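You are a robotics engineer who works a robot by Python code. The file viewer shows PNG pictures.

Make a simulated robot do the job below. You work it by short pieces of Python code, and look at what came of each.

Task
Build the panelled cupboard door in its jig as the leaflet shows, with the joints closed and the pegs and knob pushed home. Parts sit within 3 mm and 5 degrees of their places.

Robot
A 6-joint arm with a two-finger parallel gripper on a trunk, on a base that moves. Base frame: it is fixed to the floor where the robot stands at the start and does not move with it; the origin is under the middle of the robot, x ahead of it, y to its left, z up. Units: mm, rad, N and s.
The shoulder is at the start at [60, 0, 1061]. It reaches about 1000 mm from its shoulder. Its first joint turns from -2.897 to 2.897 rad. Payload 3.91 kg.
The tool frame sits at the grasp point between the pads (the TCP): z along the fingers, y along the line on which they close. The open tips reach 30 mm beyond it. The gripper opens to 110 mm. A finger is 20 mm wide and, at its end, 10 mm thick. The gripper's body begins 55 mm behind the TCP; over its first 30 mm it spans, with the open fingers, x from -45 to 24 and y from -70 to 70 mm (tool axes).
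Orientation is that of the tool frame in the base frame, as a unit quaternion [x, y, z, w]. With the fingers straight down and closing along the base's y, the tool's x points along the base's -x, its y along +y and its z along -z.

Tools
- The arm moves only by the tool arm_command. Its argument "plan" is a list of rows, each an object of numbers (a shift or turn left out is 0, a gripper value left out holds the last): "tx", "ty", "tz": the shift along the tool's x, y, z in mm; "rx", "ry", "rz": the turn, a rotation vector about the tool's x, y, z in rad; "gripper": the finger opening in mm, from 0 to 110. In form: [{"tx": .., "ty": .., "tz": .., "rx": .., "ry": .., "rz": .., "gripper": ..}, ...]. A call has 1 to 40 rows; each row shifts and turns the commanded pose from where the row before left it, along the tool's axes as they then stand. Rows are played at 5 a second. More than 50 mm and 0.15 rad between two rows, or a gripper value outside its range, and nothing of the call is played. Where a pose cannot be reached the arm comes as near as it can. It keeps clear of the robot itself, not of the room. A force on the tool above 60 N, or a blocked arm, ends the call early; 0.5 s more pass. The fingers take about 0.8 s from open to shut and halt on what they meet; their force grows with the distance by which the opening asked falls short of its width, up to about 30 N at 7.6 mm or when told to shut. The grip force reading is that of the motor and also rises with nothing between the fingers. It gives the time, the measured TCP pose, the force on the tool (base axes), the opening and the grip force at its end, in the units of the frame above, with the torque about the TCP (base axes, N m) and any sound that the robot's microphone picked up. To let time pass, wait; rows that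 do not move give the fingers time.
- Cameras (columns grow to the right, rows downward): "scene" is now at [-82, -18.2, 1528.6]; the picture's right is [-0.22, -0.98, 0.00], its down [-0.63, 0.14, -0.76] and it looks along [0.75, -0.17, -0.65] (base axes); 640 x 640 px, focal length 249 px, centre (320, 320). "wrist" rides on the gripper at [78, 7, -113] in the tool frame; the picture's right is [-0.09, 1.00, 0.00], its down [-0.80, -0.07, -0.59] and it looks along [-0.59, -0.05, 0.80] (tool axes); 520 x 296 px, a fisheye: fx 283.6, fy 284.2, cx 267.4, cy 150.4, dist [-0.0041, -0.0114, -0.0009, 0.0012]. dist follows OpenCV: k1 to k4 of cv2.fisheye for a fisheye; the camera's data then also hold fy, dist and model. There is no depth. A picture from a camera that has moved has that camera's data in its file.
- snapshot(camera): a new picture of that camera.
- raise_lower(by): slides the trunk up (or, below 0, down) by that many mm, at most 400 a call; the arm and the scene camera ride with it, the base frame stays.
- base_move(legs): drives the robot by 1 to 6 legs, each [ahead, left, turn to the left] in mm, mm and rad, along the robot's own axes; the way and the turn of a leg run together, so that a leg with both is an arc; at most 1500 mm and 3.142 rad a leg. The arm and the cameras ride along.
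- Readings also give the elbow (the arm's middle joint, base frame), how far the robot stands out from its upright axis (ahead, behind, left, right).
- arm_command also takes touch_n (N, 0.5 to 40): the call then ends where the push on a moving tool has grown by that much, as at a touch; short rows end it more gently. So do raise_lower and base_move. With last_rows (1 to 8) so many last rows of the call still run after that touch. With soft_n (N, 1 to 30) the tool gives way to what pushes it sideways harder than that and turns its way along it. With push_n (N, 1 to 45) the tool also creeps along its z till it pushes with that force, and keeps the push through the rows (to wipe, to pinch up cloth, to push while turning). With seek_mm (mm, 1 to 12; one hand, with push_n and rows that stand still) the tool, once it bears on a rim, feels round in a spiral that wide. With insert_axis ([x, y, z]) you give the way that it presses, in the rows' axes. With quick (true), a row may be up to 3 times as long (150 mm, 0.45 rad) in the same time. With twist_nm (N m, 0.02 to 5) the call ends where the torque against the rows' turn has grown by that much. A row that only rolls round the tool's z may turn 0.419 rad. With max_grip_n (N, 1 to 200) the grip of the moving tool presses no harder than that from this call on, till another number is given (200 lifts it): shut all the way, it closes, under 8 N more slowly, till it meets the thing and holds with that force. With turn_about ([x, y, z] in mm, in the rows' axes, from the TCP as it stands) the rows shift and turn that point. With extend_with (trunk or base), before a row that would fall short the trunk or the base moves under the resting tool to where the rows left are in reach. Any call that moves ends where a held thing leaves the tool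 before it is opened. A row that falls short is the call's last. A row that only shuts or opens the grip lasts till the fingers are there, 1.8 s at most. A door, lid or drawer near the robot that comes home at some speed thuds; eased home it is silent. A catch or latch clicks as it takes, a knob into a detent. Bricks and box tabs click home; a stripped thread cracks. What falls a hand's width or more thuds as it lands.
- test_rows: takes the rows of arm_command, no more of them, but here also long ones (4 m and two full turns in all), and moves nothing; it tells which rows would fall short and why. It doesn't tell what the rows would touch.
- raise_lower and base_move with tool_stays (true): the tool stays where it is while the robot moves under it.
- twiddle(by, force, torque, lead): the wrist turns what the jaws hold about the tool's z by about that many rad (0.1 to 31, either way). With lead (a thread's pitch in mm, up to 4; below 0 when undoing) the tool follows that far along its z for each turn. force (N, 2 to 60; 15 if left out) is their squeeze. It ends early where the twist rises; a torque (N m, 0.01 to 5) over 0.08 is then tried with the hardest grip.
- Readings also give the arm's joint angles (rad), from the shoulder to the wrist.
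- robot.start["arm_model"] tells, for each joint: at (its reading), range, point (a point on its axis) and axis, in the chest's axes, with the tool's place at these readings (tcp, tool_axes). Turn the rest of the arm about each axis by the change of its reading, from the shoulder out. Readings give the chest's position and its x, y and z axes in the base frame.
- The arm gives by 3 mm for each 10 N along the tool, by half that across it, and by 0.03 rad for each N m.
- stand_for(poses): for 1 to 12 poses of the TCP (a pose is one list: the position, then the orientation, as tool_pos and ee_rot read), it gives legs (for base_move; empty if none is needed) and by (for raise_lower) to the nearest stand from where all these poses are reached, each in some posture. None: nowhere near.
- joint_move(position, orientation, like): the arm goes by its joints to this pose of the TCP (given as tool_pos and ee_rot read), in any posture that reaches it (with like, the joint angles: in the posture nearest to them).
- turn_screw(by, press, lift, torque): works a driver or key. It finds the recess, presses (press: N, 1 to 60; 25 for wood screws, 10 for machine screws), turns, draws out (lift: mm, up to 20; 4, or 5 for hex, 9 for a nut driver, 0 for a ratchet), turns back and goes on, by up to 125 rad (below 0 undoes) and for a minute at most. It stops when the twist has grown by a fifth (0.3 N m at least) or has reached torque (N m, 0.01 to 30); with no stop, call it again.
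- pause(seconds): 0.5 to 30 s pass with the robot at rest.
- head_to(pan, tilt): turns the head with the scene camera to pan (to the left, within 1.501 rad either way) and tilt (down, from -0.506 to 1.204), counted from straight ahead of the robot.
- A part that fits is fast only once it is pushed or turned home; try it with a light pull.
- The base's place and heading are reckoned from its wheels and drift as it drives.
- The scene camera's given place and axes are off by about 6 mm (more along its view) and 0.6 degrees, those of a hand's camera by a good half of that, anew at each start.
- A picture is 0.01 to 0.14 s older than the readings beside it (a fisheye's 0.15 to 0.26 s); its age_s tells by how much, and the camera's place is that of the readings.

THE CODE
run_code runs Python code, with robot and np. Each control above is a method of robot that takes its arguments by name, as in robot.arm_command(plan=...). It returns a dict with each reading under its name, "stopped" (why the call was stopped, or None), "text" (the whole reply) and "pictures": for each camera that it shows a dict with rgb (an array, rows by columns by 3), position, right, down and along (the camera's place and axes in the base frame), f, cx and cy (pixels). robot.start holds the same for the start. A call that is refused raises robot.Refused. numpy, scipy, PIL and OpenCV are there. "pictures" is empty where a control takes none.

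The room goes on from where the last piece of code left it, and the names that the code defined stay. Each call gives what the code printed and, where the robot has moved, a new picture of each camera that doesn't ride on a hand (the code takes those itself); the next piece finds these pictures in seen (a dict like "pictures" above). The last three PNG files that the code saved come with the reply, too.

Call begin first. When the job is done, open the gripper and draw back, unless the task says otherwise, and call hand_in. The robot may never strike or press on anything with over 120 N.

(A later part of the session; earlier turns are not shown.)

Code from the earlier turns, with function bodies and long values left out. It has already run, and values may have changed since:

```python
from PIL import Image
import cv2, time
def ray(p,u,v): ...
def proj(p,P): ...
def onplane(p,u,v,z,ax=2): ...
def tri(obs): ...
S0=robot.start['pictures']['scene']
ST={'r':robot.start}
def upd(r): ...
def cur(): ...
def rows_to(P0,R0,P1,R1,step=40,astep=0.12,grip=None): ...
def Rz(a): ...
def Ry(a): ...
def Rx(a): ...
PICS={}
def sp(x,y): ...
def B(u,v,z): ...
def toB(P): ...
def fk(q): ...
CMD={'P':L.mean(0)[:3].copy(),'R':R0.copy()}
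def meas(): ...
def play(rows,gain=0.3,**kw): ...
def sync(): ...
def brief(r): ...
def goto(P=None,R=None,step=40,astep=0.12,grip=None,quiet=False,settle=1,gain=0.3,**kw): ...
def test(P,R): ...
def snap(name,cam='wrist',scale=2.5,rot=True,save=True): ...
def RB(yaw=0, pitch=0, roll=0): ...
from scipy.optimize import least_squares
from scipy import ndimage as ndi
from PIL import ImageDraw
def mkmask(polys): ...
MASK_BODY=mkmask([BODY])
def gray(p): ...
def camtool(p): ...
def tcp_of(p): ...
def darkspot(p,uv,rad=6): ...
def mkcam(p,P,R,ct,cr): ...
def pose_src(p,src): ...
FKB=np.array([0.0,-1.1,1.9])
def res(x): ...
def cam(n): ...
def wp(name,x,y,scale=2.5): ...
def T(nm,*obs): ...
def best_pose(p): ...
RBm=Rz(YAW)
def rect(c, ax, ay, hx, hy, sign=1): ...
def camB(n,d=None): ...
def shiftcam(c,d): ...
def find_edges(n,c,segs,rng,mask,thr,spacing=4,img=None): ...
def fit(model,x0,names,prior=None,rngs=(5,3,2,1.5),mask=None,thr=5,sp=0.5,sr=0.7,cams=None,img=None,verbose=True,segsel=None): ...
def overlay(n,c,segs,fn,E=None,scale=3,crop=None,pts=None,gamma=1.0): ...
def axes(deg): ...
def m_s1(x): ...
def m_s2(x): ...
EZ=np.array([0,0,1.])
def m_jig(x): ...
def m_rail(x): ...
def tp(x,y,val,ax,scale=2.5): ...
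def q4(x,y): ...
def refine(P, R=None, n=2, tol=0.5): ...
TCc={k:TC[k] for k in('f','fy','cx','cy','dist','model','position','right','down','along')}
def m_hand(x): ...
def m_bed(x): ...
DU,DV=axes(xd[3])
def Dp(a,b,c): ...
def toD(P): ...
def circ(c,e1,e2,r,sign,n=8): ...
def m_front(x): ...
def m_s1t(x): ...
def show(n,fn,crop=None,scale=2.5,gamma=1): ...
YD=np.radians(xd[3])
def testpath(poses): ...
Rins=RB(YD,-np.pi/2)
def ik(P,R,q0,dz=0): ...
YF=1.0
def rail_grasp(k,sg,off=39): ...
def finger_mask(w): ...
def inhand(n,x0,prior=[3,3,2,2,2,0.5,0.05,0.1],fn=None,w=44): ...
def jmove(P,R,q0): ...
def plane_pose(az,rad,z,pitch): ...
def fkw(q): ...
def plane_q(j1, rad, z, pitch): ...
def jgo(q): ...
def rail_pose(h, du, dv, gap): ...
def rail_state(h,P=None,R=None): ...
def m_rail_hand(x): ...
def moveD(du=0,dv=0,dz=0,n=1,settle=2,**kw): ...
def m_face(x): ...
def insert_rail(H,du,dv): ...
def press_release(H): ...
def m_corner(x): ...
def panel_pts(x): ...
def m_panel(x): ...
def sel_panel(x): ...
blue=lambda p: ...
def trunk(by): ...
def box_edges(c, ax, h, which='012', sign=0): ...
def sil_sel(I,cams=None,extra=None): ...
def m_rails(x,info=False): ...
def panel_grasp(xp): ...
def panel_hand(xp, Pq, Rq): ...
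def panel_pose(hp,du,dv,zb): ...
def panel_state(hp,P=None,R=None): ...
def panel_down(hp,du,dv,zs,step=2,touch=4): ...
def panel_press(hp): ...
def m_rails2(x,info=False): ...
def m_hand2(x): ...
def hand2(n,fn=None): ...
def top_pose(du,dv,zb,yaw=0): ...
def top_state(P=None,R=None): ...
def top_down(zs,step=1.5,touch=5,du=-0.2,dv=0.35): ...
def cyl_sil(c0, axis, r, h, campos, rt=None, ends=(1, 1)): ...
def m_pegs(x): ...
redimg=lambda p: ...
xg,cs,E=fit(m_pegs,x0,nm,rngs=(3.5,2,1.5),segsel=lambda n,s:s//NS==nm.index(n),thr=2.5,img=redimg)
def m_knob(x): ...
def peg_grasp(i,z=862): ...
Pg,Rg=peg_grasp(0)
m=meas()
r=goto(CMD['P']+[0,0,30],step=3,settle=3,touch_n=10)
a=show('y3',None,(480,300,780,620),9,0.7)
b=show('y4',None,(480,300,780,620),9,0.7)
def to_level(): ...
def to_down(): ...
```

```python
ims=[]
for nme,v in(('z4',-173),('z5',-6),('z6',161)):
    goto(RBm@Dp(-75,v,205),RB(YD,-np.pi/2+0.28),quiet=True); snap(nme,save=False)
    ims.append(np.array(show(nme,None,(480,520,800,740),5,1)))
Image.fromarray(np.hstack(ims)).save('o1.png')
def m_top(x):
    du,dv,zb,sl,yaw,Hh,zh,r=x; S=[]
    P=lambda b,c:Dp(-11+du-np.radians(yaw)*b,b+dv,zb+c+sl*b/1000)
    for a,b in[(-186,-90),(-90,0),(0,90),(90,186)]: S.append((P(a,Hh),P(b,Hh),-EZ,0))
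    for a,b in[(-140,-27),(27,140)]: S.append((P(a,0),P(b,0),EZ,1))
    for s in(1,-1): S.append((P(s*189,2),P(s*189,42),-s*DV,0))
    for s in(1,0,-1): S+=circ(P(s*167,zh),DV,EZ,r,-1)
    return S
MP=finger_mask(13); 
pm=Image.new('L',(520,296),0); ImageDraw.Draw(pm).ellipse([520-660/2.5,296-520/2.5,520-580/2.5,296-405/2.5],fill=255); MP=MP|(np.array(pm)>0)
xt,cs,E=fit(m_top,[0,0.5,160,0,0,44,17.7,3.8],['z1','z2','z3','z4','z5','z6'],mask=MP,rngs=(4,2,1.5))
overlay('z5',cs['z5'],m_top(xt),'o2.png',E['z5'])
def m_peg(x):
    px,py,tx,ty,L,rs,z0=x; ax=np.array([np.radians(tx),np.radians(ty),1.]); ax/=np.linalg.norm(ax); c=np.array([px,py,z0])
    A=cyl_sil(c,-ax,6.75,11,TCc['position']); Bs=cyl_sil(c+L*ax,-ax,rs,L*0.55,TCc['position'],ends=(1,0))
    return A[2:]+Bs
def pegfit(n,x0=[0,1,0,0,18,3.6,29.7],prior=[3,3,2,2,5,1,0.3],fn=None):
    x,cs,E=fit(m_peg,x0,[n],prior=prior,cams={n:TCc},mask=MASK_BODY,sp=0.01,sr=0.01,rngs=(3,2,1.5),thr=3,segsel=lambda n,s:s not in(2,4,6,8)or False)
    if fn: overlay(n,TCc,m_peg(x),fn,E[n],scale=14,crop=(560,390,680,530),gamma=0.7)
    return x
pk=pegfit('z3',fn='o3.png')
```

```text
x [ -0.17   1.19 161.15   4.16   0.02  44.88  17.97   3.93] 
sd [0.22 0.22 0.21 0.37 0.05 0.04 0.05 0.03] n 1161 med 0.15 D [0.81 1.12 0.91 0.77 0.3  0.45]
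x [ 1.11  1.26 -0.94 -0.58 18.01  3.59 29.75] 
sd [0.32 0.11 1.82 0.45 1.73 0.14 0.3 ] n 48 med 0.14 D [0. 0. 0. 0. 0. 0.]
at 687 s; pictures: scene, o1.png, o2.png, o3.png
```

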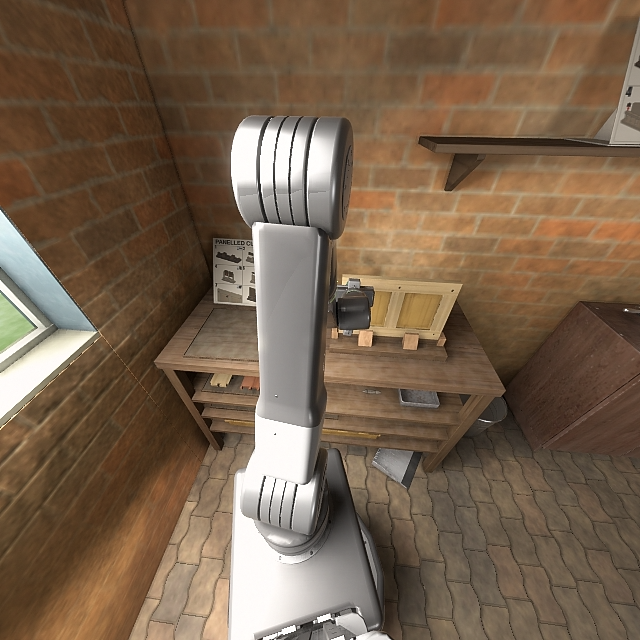

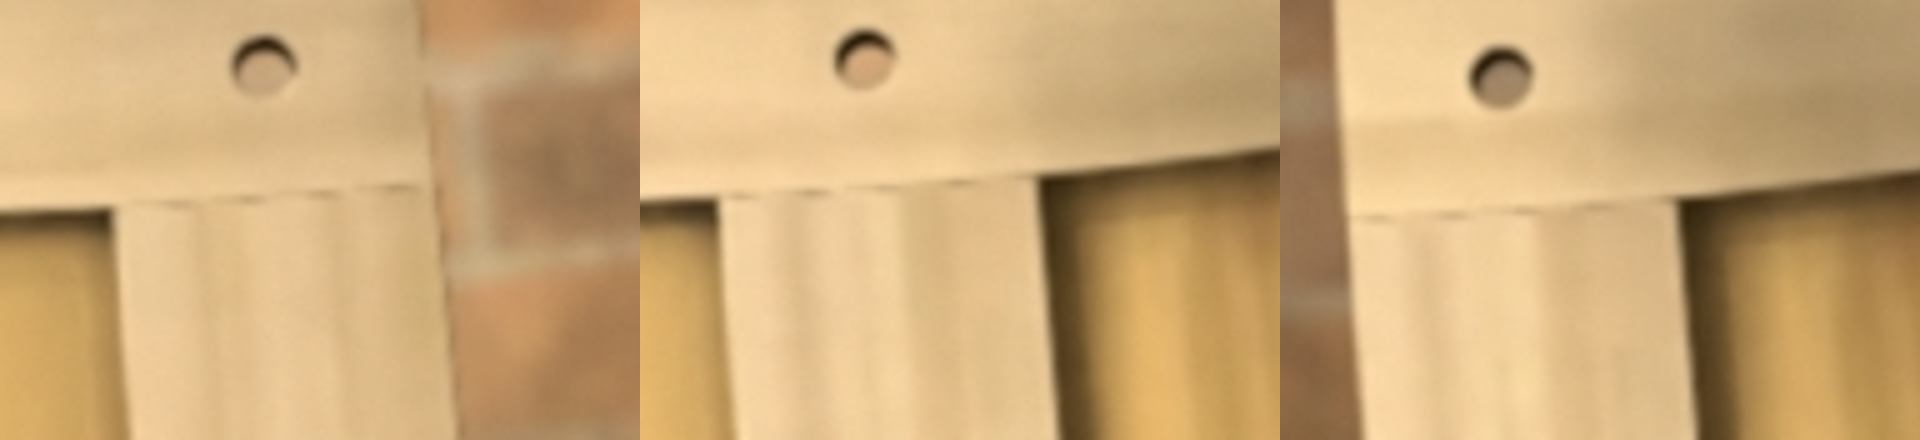

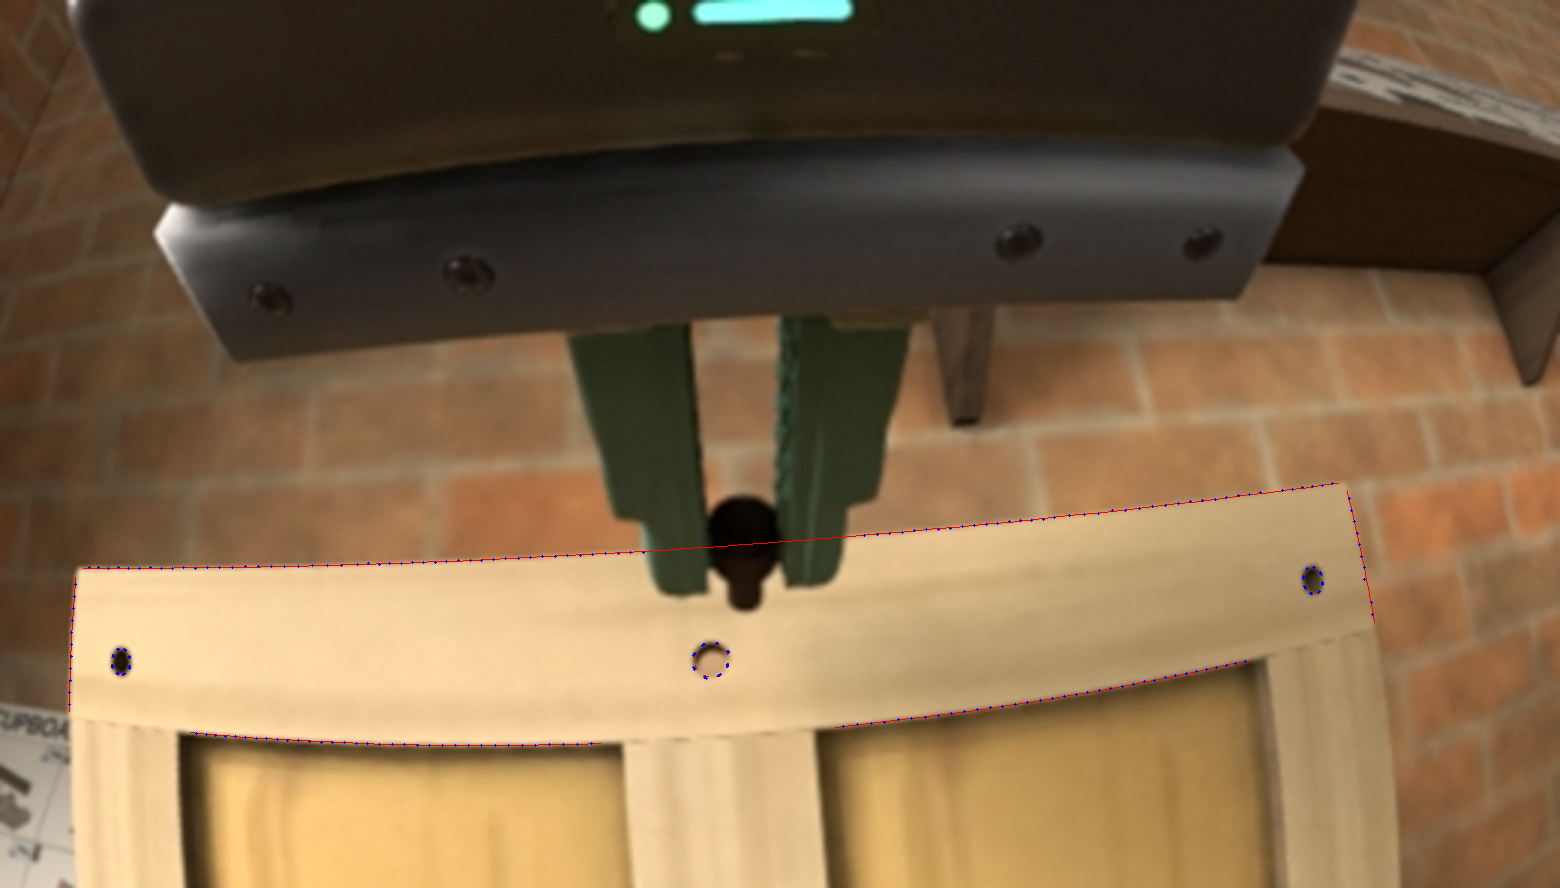

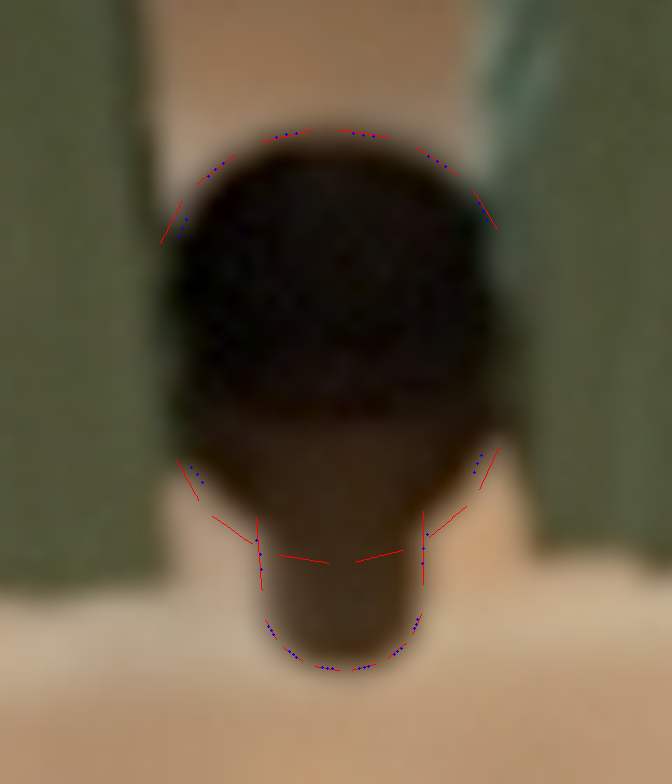

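```python
def tool_cam_hole(n,guess_t,normal_t,r0=3.9,mask=None,fn=None):
    # fit a hole in the tool frame; it lies in the plane through guess_t with that normal
    e1=np.array([1.,0,0]); e1=e1-(e1@normal_t)*normal_t; e1/=np.linalg.norm(e1); e2=np.cross(normal_t,e1)
    model=lambda x:circ(guess_t+x[0]*e1+x[1]*e2,e1,e2,x[2],-1,16)
    x,cs,E=fit(model,[0,0,r0],[n],prior=[5,5,0.15],cams={n:TCc},mask=mask,sp=0.01,sr=0.01,rngs=(5,3,2,1.5),thr=4,verbose=False)
    if fn: overlay(n,TCc,model(x),fn,E[n],scale=8,crop=(520,380,730,600),gamma=0.8)
    print('hole off',x.round(2),'n',len(E[n]))
    return guess_t+x[0]*e1+x[1]*e2
def peg_mask(pk,w=13,rh=6.75):
    m=Image.new('L',(520,296),0); d=ImageDraw.Draw(m); a=np.linspace(0,2*np.pi,24)
    for r_,z0,z1 in[(rh,pk[6]-12,pk[6]),(pk[5],pk[6],pk[6]+pk[4]+1)]:
        pts=np.vstack([np.c_[pk[0]+r_*np.cos(a),pk[1]+r_*np.sin(a),0*a+z] for z in(z0,z1)])
        d.polygon([tuple(p) for p in cv2.convexHull(proj(TCc,pts).astype(np.float32))[:,0]],fill=255)
    return finger_mask(w)|(np.array(m)>0)
def peg_tip(pk): return np.array([pk[0]+np.radians(pk[2])*pk[4],pk[1]+np.radians(pk[3])*pk[4],pk[6]+pk[4]])
def align(holeD,pk,R,stand=20,fn='o1.png',iters=2,mask=None):
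    hole=RBm@Dp(*holeD); ax=RBm@DU; tip=peg_tip(pk)
    refine(hole-stand*ax-R@tip,R,2)
    for i in range(iters):
        snap('h',save=False); P,Rr=best_pose(PICS['h'])
        ht=tool_cam_hole('h',Rr.T@(hole-P),Rr.T@ax,mask=peg_mask(pk) if mask is None else mask,fn=fn)
        d=Rr@(ht-tip); dist=d@ax; lat=d-dist*ax
        print('tip to face',round(dist,1),'lateral B',toB(lat).round(2))
        hole=P+Rr@ht
        if np.linalg.norm(lat)<0.35: break
        goto(CMD['P']+(lat if i==0 else 0.7*lat),CMD['R'],quiet=True,gain=0)
    return dist
pk=pegfit('z6',prior=[3,3,0.5,0.5,0.3,1,0.3]); print(peg_tip(pk))
goto(RBm@Dp(-95,168,180),Rins,quiet=True)
dist=align((-11.2,168.2,179.8),pk,Rins,iters=3)
```

```text
x [ 1.02  1.2  -0.3  -0.11 17.9   3.52 29.78] 
sd [0.21 0.11 0.41 0.35 0.28 0.13 0.3 ] n 48 med 0.14 D [0. 0. 0. 0. 0. 0.]
[ 0.931  1.164 47.683]
err B [0.23 0.88 0.26] rot mrad [-1.4 -0.2  4.2]
hole off [0.25 0.97 3.91] n 44
tip to face 20.1 lateral B [-0.01  0.51 -0.62]
hole off [-0.44  0.53  3.91] n 39
tip to face 19.3 lateral B [-0.    0.01  1.14]
hole off [-0.12  0.03  3.91] n 39
tip to face 19.3 lateral B [-0.    0.04  1.1 ]
at 692 s; pictures: scene, o1.png
```

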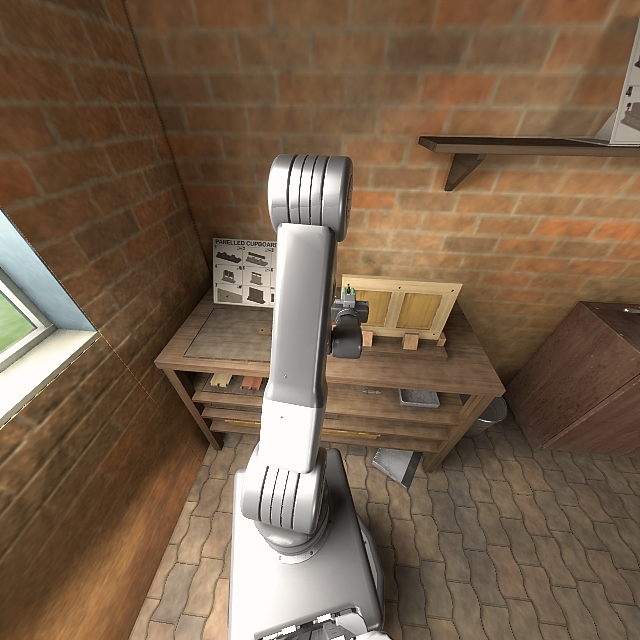

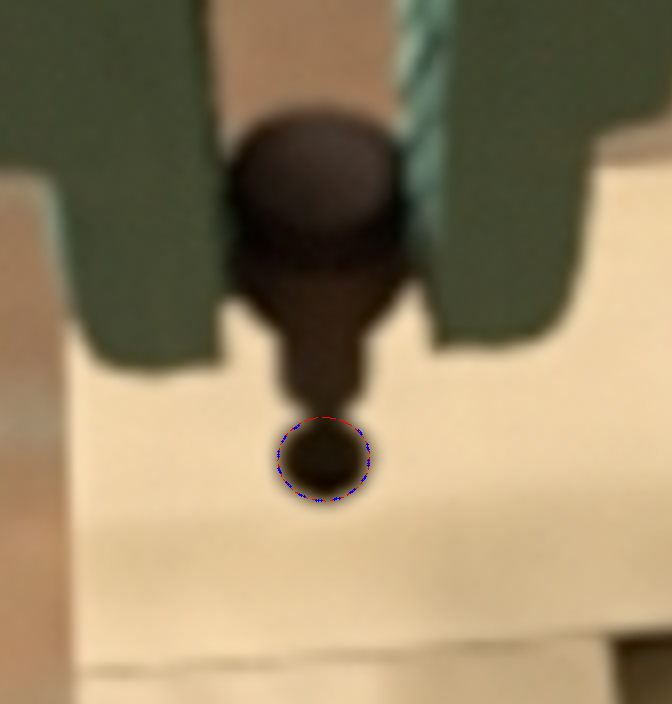

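```python
def peg_state(pk):
    m=meas(); P=(m[0]+m[2]-FKB)/2; return toD(toB(P+m[1]@peg_tip(pk))).round(1)
r=moveD(12,0,0,n=6,touch_n=4); brief(r); print(peg_state(pk))
snap('h1',save=False); show('h1','o1.png',(520,380,730,600),8,0.8)
r=moveD(14,0,0,n=12,touch_n=4); brief(r); print(peg_state(pk))
snap('h2',save=False); show('h2','o2.png',(520,380,730,600),8,0.8)
```

```text
t 693.8 B [ 582.2  -69.1 1081. ] cmd [ 581.7  -68.4 1081.3] F_B [-0.2 -0.6  0.6] T [0.03 0.02 0.  ] w 12.7 gf 30.1 stop None
    ['meanF_B [-0.17  0.07 -0.16]']
[-19.4 169.  179.5]
t 697.3 B [ 597.1  -69.3 1081.2] cmd [ 595.7  -68.3 1081.3] F_B [-0.9  0.3 -0.9] T [-0.02  0.03  0.06] w 12.7 gf 29.9 stop None
    ['meanF_B [ 0.09 -0.04 -0.13]']
[ -4.7 169.  179.4]
at 698 s; pictures: scene, o1.png, o2.png
```

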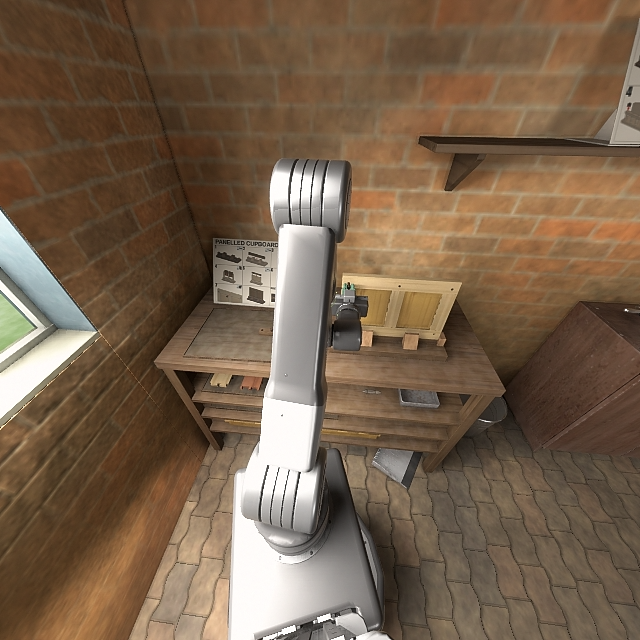

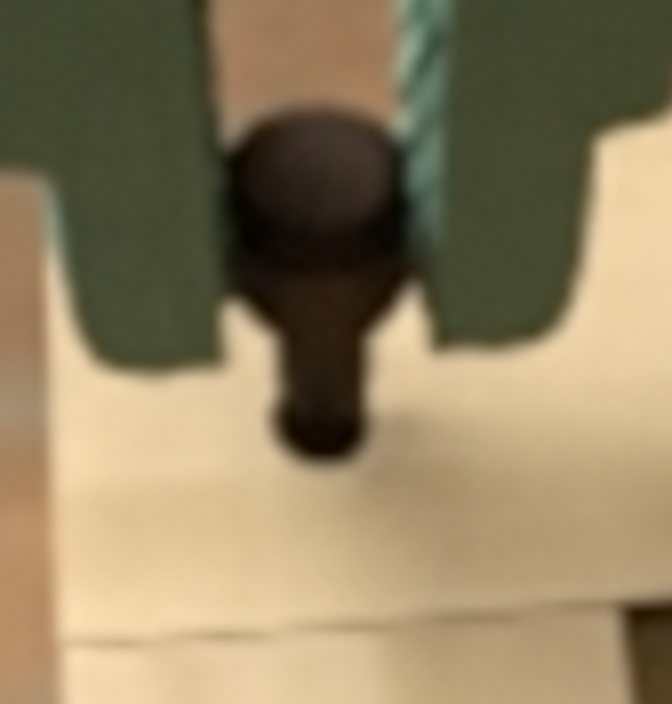

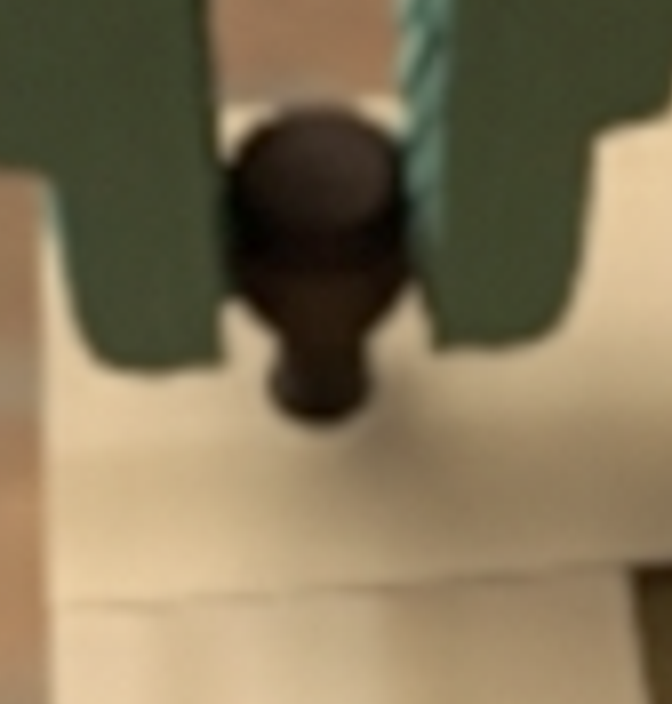

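```python
def push_steps(pk,fmax=25,nmax=20,step=1.5):
    tot=0; first=None
    for i in range(nmax):
        r=moveD(step,0,0); tot+=step; F=toB(r['mean force'])
        ex=[l for l in r['text'].split('\n') if 'sound' in l or 'click' in l or 'heard' in l]
        print(round(tot,1),F.round(1),peg_state(pk),r['width'],ex,r['stopped'] or '')
        if -F[0]>fmax or r['stopped']: break
    return r
r=push_steps(pk)
snap('h3',save=False); show('h3','o1.png',(520,380,730,600),8,0.7)
```

```text
1.5 [-0.1  0.4 -0.4] [ -4.3 169.  179.4] 12.7 [] 
3.0 [-0.6  0.5 -1.1] [ -2.7 168.2 180.6] 12.7 [] 
4.5 [-1.7  1.1 -0. ] [ -1.9 168.5 179.5] 12.7 [] 
6.0 [-1.  -0.1 -1.3] [  0.7 168.7 179.5] 12.7 [] 
7.5 [ 0.2 -0.2 -0.3] [  2.2 169.1 178.5] 12.7 [] 
9.0 [ 0.   0.4 -1. ] [  3.7 168.9 178.3] 12.7 [] 
10.5 [-0.5  0.5 -0.3] [  5.9 168.3 178.3] 12.7 [] 
12.0 [-0.3  0.8 -2.4] [  7.5 167.6 179. ] 12.7 [] 
13.5 [-0.2  0.3 -1.1] [  9.3 167.8 179.2] 12.7 [] 
15.0 [-0.2 -0.6 -2.5] [ 10.6 167.5 179.3] 12.7 [] 
16.5 [-0.4 -0.4 -1.5] [  9.7 168.7 179.7] 12.7 [] 
18.0 [-0.5  0.1 -2.9] [ 12.7 167.9 180.1] 12.7 [] 
19.5 [-1.5  0.4 -1.6] [ 13.3 168.6 180.7] 12.7 [] 
21.0 [-3.6  0.8  0.3] [ 14.7 168.8 180.2] 12.7 [] 
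22.5 [-4.7  0.5  0.6] [ 15.7 168.7 180.2] 12.7 [] 
24.0 [-5.6  0.7  0.8] [ 17.  168.5 179.5] 12.7 [] 
25.5 [-5.8 -0.6 -0.6] [ 17.1 168.4 179.5] 12.7 [] 
27.0 [-6.3  0.1 -0.7] [ 19.9 168.8 179.6] 12.7 [] 
28.5 [-7.  -0.7  1. ] [ 20.6 169.2 179.8] 12.7 [] 
30.0 [-6.7  0.2 -0.4] [ 22.8 167.8 180.6] 12.7 []
at 713 s; pictures: scene, o1.png
```

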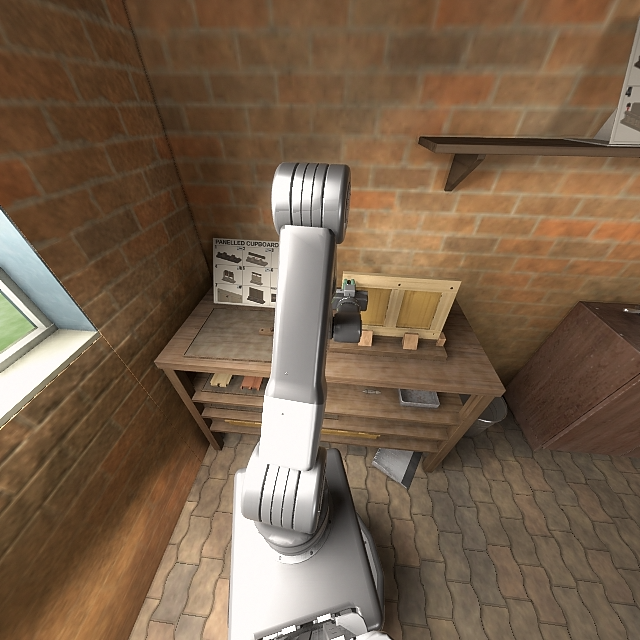

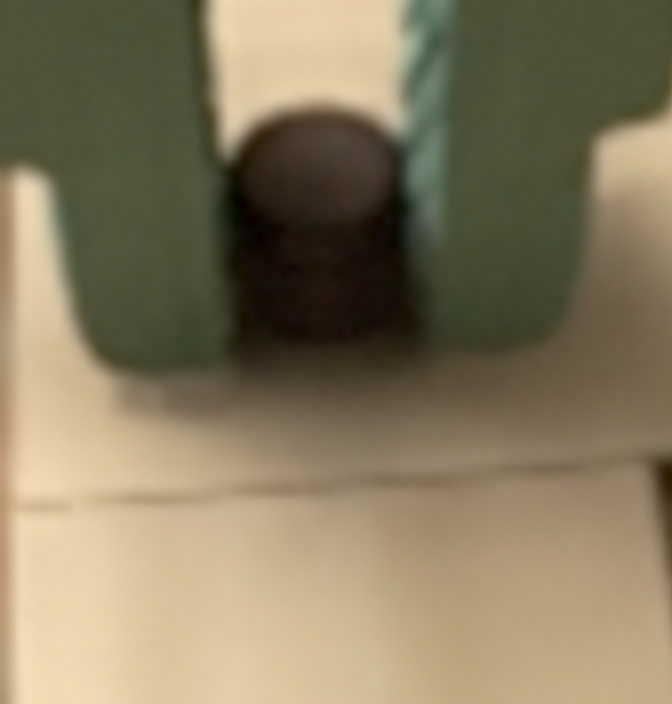

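```python
show('h3','o1.png')
sc=robot.snapshot(camera='scene')['pictures']['scene']
a=Image.fromarray(sc['rgb']).crop((320,260,480,380)).resize((960,720),Image.BICUBIC)
b=Image.fromarray(S0['rgb']).crop((320,260,480,380)).resize((960,720),Image.BICUBIC)
Image.fromarray(np.hstack([np.array(a),np.array(b)])).save('o2.png')
print(sc['position'],S0['position'])
```

```text
[ -82.5  -20.  1528.2] [ -82.   -18.2 1528.6]
at 713 s; pictures: o1.png, o2.png
```

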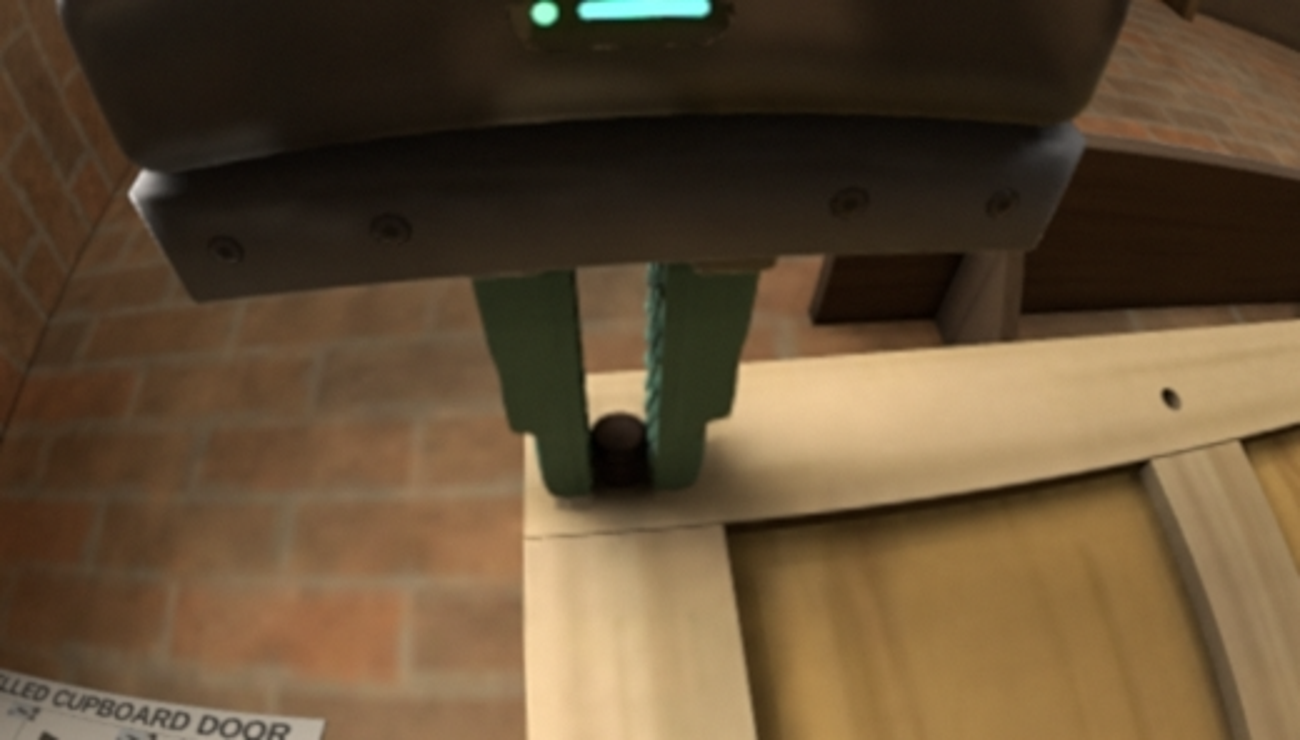

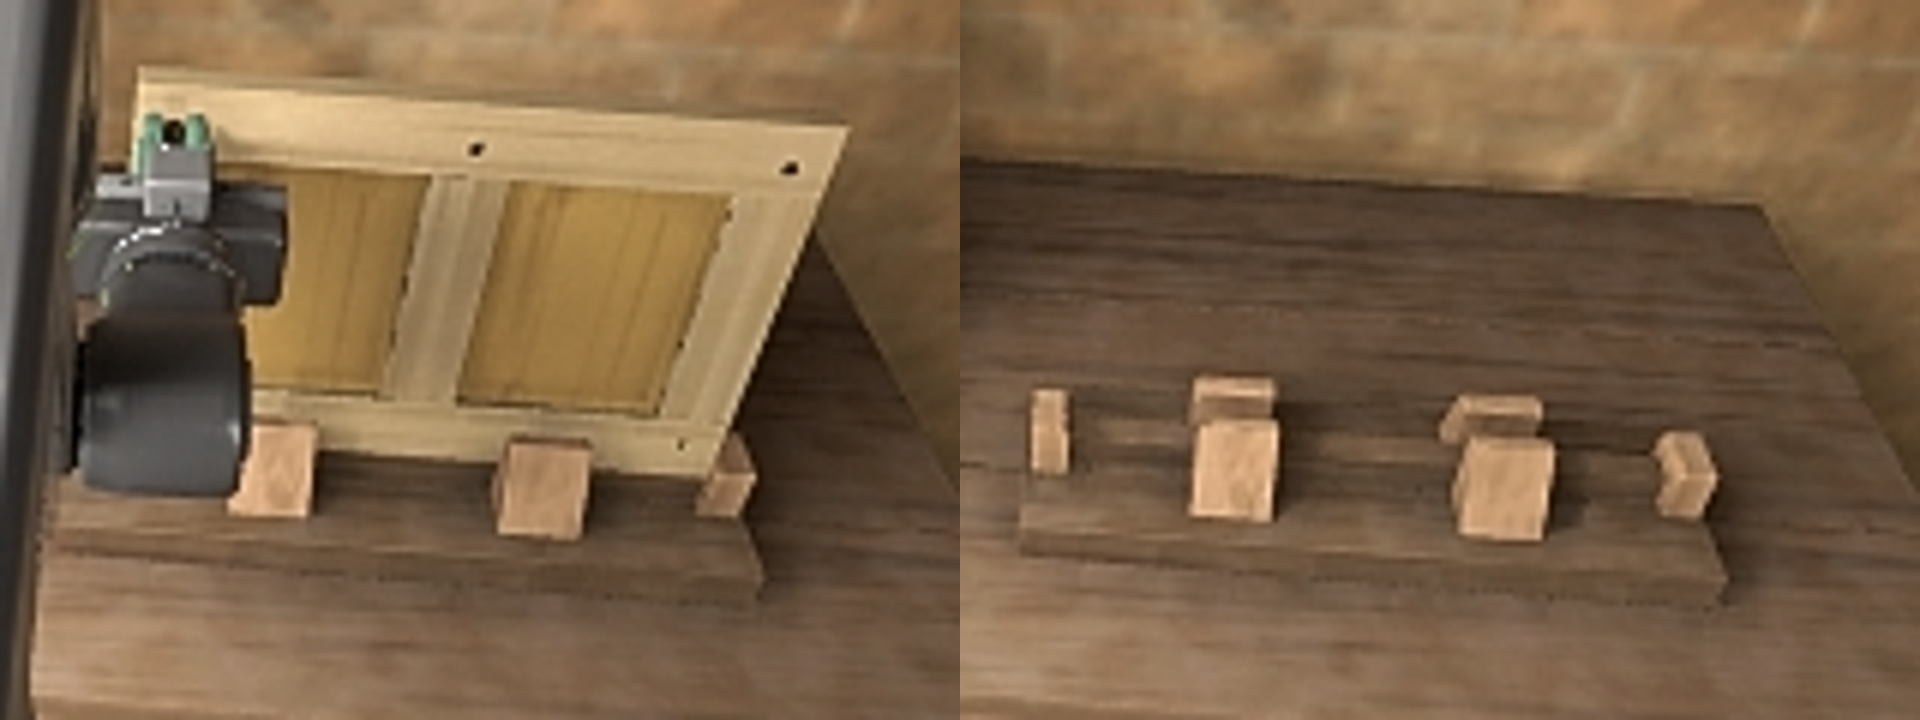

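```python
def m_lean(x):
    du,dv,zb,sl,yaw,lean=x; S=[]
    P=lambda b,c:Dp(-11+du-np.radians(yaw)*(b-167)+np.radians(lean)*(c-18),b+dv,zb+c+sl*b/1000)
    for a,b in[(-100,0),(0,90),(90,186)]: S.append((P(a,44.88),P(b,44.88),-EZ,0))
    for a,b in[(-140,-27),(27,140)]: S.append((P(a,0),P(b,0),EZ,1))
    S.append((P(189,2),P(189,42),-DV,0)); S.append((P(189,-2),P(189,-100),-DV,0)); S.append((P(145,-2),P(145,-100),DV,1)); S.append((P(-22,-2),P(-22,-100),DV,1))
    for s in(0,-1): S+=circ(P(s*167,17.97),DV,EZ,3.93,-1)
    return S
def leanfit(n,x0,fn=None,mask=None):
    x,cs,E=fit(m_lean,x0,[n],mask=peg_mask(pk) if mask is None else mask,rngs=(8,5,3,2,1.5),sp=0.01,sr=0.01,thr=3,prior=[20,5,5,10,3,5])
    if fn: overlay(n,cs[n],m_lean(x),fn,E[n])
    P,R=best_pose(PICS[n]); hb=toD(toB(P+R@np.array([pk[0],pk[1],pk[6]]))); print('head underside',hb.round(1),'face',round(-11+x[0],1),'gap',round(-11+x[0]-hb[0],1))
    return x
x=leanfit('h1',[0,1.2,161.2,4,0,0])
x=leanfit('h2',[0,1.2,161.2,4,0,0])
x=leanfit('h3',[16,1.2,161.2,4,-1,4],'o1.png')
```

```text
x [  0.33   2.44 160.61   6.72  -0.28  -0.23] 
sd [0.42 0.06 0.11 1.48 0.15 0.15] n 183 med 0.13 D [0. 0. 0. 0. 0. 0.]
head underside [-37.1 169.1 179.9] face -10.7 gap 26.4
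x [  8.6    2.55 161.34   6.09  -0.62   1.83] 
sd [0.39 0.06 0.11 1.45 0.14 0.14] n 186 med 0.13 D [0. 0. 0. 0. 0. 0.]
head underside [-22.8 169.2 179.9] face -2.4 gap 20.4
x [ 17.53   1.4  162.29  11.05  -1.11   3.65] 
sd [0.36 0.07 0.12 1.57 0.13 0.18] n 178 med 0.19 D [0. 0. 0. 0. 0. 0.]
head underside [  4.7 167.5 180.9] face 6.5 gap 1.9
at 713 s; pictures: o1.png
```

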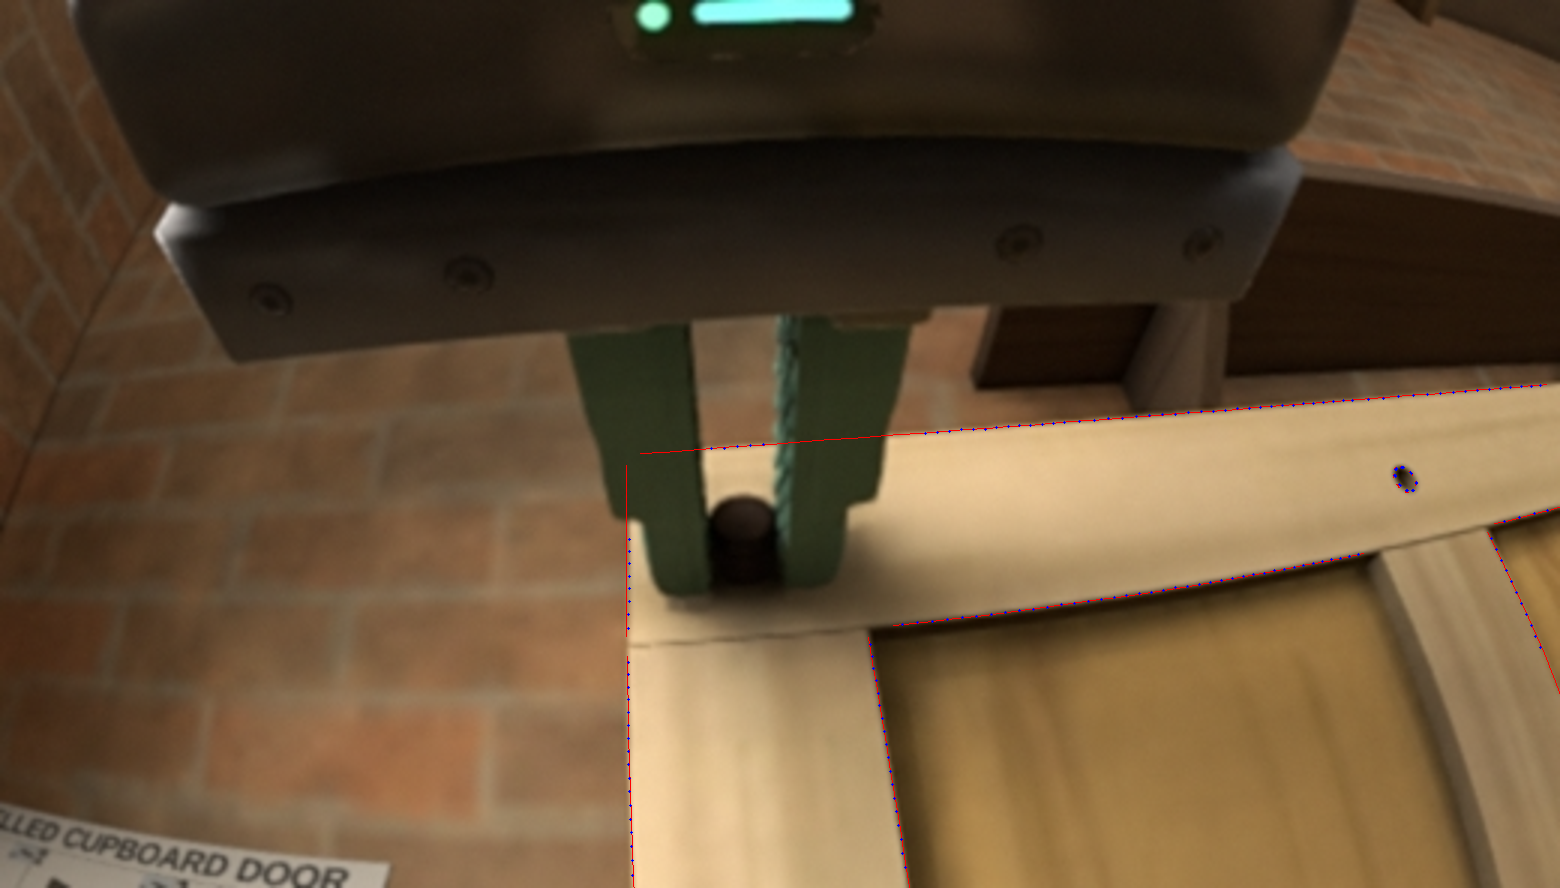

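```python
def shift(a,b,box):
    x0,y0,x1,y1=box; A=cv2.GaussianBlur(a.mean(2).astype(np.float32),(0,0),0.8); Bm=cv2.GaussianBlur(b.mean(2).astype(np.float32),(0,0),0.8)
    yy,xx=np.mgrid[y0:y1,x0:x1]; t=A[y0:y1,x0:x1]; t=(t-t.mean())/t.std()
    def res(s):
        w=ndi.map_coordinates(Bm,[yy+s[1],xx+s[0]],order=3); return ((w-w.mean())/w.std()-t).ravel()
    s=least_squares(res,[0.,0.],diff_step=None,x_scale=1,jac=lambda s:np.stack([(res(s+d)-res(s-d))/0.1 for d in(np.array([.05,0]),np.array([0,.05]))],1)); return s.x.round(2)
BOX={'cheekR':(400,341,421,353),'cheekL':(360,340,376,349),'baseR':(436,348,452,364),'tray':(396,388,444,412),'tableR':(485,375,510,400),'pen':(358,386,385,398),'shelf':(415,135,490,190)}
def jigcheck():
    sc=robot.snapshot(camera='scene')['pictures']['scene']
    print({k:shift(S0['rgb'],sc['rgb'],b).tolist() for k,b in BOX.items()})
jigcheck()
```

```text
{'cheekR': [-0.3, -0.25], 'cheekL': [-0.22, -0.24], 'baseR': [-0.35, -0.36], 'tray': [-0.03, -0.12], 'tableR': [-0.11, -0.22], 'pen': [0.07, -0.06], 'shelf': [-0.39, -0.34]}
at 713 s; pictures: none, as the robot has not moved
```

```python
xl=x
for k in range(3):
    r=push_steps(pk,fmax=10.5,nmax=2,step=1.2)
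    snap('h3',save=False); xl=leanfit('h3',xl); jigcheck()
    if -toB(r['mean force'])[0]>10.5: break
show('h3','o1.png',(520,380,730,600),8,0.5)
```

```text
1.2 [-6.6  0.5 -0.3] [ 22.7 167.3 180.6] 12.7 [] 
2.4 [-6.8 -0.1 -1.2] [ 24.3 168.1 180.4] 12.8 [] 
x [ 19.34   2.2  162.05   9.95  -1.32   3.75] 
sd [0.36 0.07 0.12 1.57 0.13 0.18] n 178 med 0.18 D [0. 0. 0. 0. 0. 0.]
head underside [  6.4 168.3 180.4] face 8.3 gap 1.9
{'cheekR': [-0.49, -0.39], 'cheekL': [-0.45, -0.58], 'baseR': [-0.47, -0.29], 'tray': [-0.06, -0.12], 'tableR': [-0.12, -0.24], 'pen': [0.04, -0.06], 'shelf': [-0.44, -0.39]}
1.2 [-6.5 -0.  -1.7] [ 24.7 168.  180.3] 12.8 [] 
2.4 [-6.3  0.1 -1.5] [ 26.5 168.8 180.4] 12.8 [] 
x [ 21.48   2.68 161.67  11.19  -1.77   3.68] 
sd [0.37 0.07 0.13 1.62 0.14 0.19] n 176 med 0.2 D [0. 0. 0. 0. 0. 0.]
head underside [  8.5 168.7 180.3] face 10.5 gap 2.0
{'cheekR': [-0.65, -0.56], 'cheekL': [-0.64, -0.92], 'baseR': [-0.6, -0.29], 'tray': [-0.05, -0.12], 'tableR': [-0.12, -0.23], 'pen': [0.06, -0.06], 'shelf': [-0.41, -0.41]}
1.2 [-6.4 -0.1 -1.1] [ 27.4 168.3 180.2] 12.8 [] 
2.4 [-6.4 -0.2 -1.5] [ 29.2 169.  179.9] 12.8 [] 
x [ 24.48   3.05 162.    10.26  -2.19   3.62] 
sd [0.37 0.07 0.13 1.63 0.13 0.19] n 177 med 0.23 D [0. 0. 0. 0. 0. 0.]
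head underside [ 11.4 169.1 180.4] face 13.5 gap 2.1
{'cheekR': [-0.94, -0.8], 'cheekL': [-0.91, -1.38], 'baseR': [-0.9, -0.37], 'tray': [-0.04, -0.12], 'tableR': [-0.1, -0.23], 'pen': [0.05, -0.05], 'shelf': [-0.39, -0.41]}
at 719 s; pictures: scene, o1.png
```

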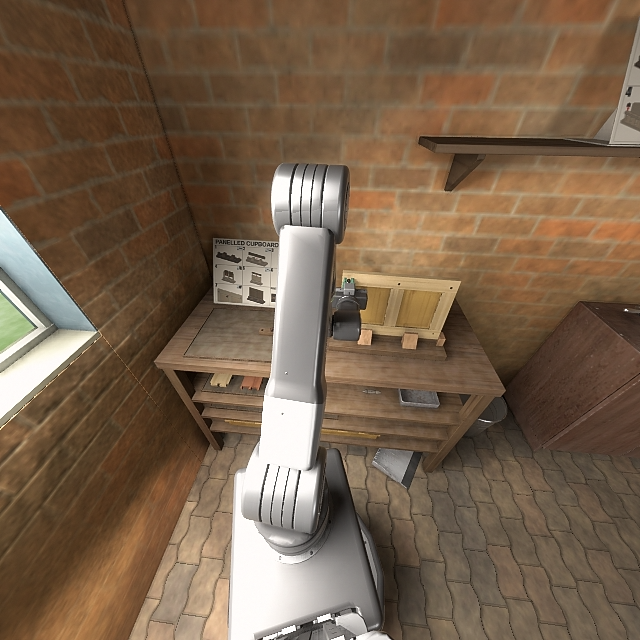

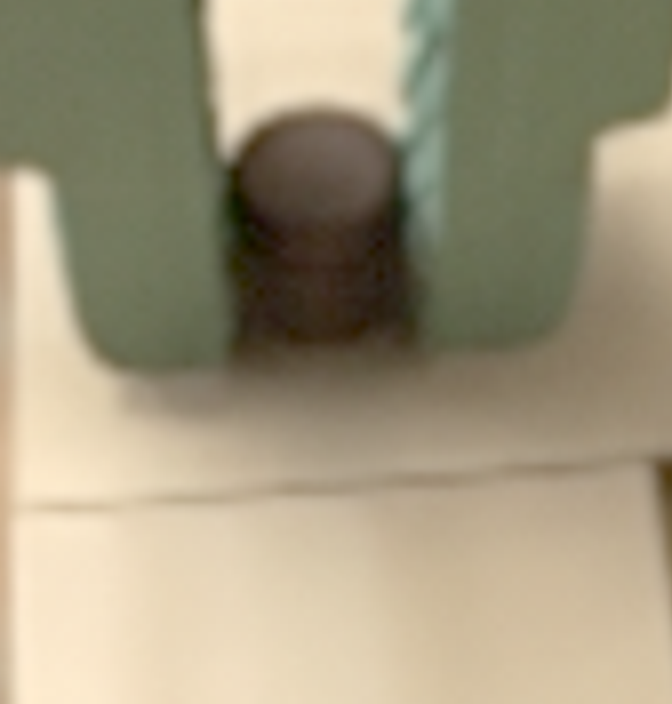

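```python
for k in range(4):
    r=moveD(-4,0,0,n=4); print(toB(r['mean force']).round(1))
    snap('h3',save=False); x0=xl.copy(); x0[0]-=3; x0[5]-=0.7; xl=leanfit('h3',x0)
    if xl[5]<0.6: break
jigcheck()
show('h3','o1.png')
```

```text
[-2.4 -0.1  0.4]
x [ 22.1    3.39 161.56  11.18  -2.02   3.02] 
sd [0.37 0.07 0.12 1.63 0.13 0.19] n 177 med 0.2 D [0. 0. 0. 0. 0. 0.]
head underside [  9.  169.5 180.1] face 11.1 gap 2.1
[ 0.2 -0.  -0.5]
x [ 20.06   3.09 161.5   11.81  -1.93   2.58] 
sd [0.36 0.07 0.11 1.55 0.13 0.19] n 177 med 0.19 D [0. 0. 0. 0. 0. 0.]
head underside [  6.9 169.2 180.4] face 9.1 gap 2.2
[-0.1 -0.4 -0.6]
x [ 15.18   3.15 161.38   8.99  -2.06   1.12] 
sd [0.33 0.06 0.12 1.51 0.12 0.18] n 178 med 0.18 D [0. 0. 0. 0. 0. 0.]
head underside [  2.1 169.4 180.1] face 4.2 gap 2.1
[-0.3  0.5 -2. ]
x [ 10.49   3.22 161.03   8.52  -1.86  -0.09] 
sd [0.32 0.06 0.11 1.43 0.12 0.17] n 177 med 0.14 D [0. 0. 0. 0. 0. 0.]
head underside [ -2.4 169.4 179.8] face -0.5 gap 1.9
{'cheekR': [-0.82, -0.74], 'cheekL': [-0.45, -1.19], 'baseR': [-0.78, -0.35], 'tray': [-0.02, -0.08], 'tableR': [0.04, -0.13], 'pen': [0.04, -0.02], 'shelf': [-0.22, -0.64]}
at 726 s; pictures: scene, o1.png
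```

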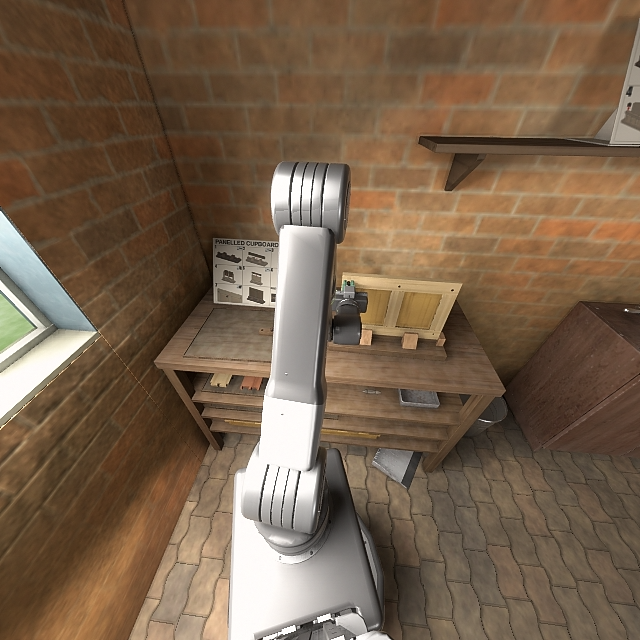

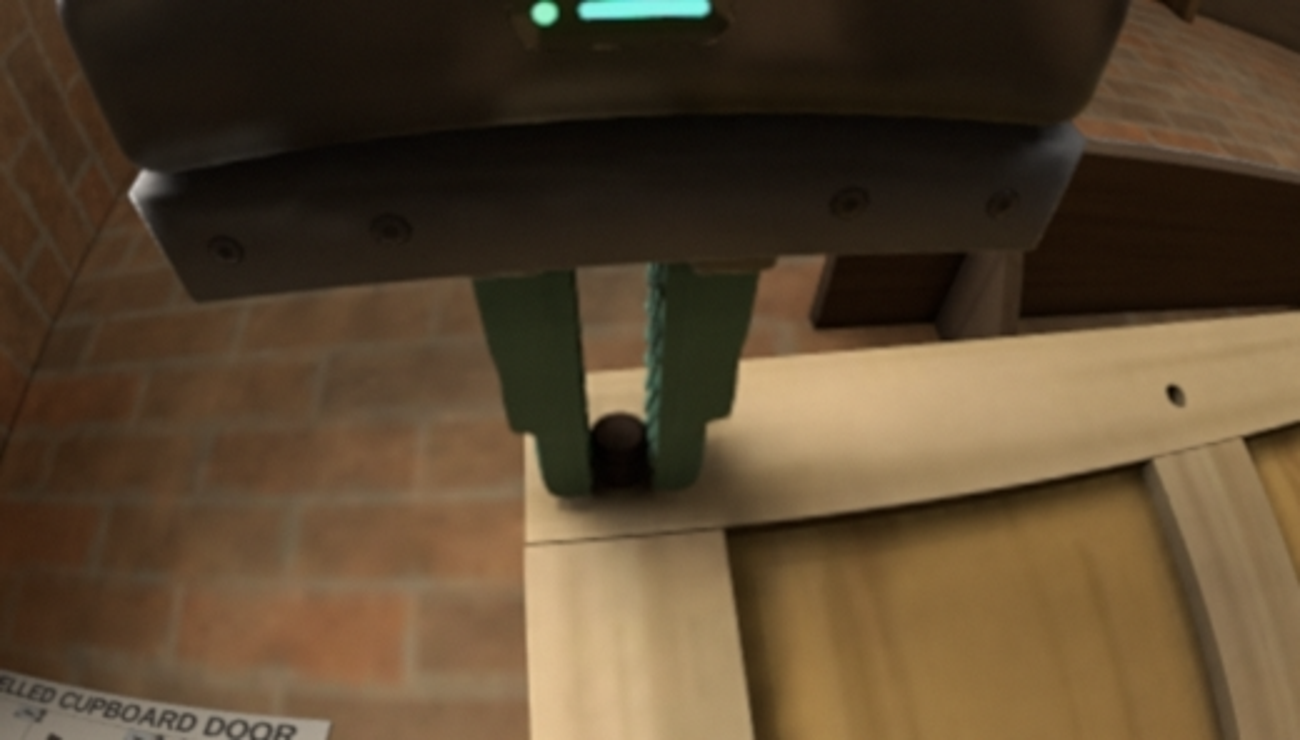

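```python
r=play([{'gripper':30},{},{},{}],gain=0); brief(r)
r=moveD(-50,0,0,n=5); brief(r)
play([{'gripper':110},{},{},{}])
goto(RBm@Dp(-90,110,190),RB(YD,-np.pi/2+0.2),quiet=True); snap('d1')
goto(RBm@Dp(-110,0,170),RB(YD,-np.pi/2+0.3),quiet=True); snap('d2',save=False)
goto(RBm@Dp(-90,-110,190),RB(YD,-np.pi/2+0.2),quiet=True); snap('d3',save=False)
goto(RBm@Dp(-90,-110,45),RB(YD,-np.pi/2+0.4),quiet=True); snap('d4')
goto(RBm@Dp(-90,110,45),RB(YD,-np.pi/2+0.4),quiet=True); snap('d5')
print(ST['r']['joint angles'])
```

```text
t 727.3 B [ 616.   -68.2 1081.4] cmd [ 616.9  -68.1 1081.3] F_B [ 0.4 -0.1  0.5] T [ 0.01  0.03 -0.05] w 29.4 gf 0.0 stop None
    ['meanF_B [-0.37  0.23 -0.27]']
t 729.0 B [ 565.9  -69.5 1080.7] cmd [ 566.9  -68.6 1081.3] F_B [ 0.5  0.4 -1.4] T [-0.03  0.    0.03] w 29.4 gf 0.1 stop None
    ['meanF_B [-0.29  0.33  0.24]']
[0.572, 0.845, 0.0, 2.063, -0.298, -0.949, 0.072]
at 741 s; pictures: scene, d1.png, d4.png, d5.png
```

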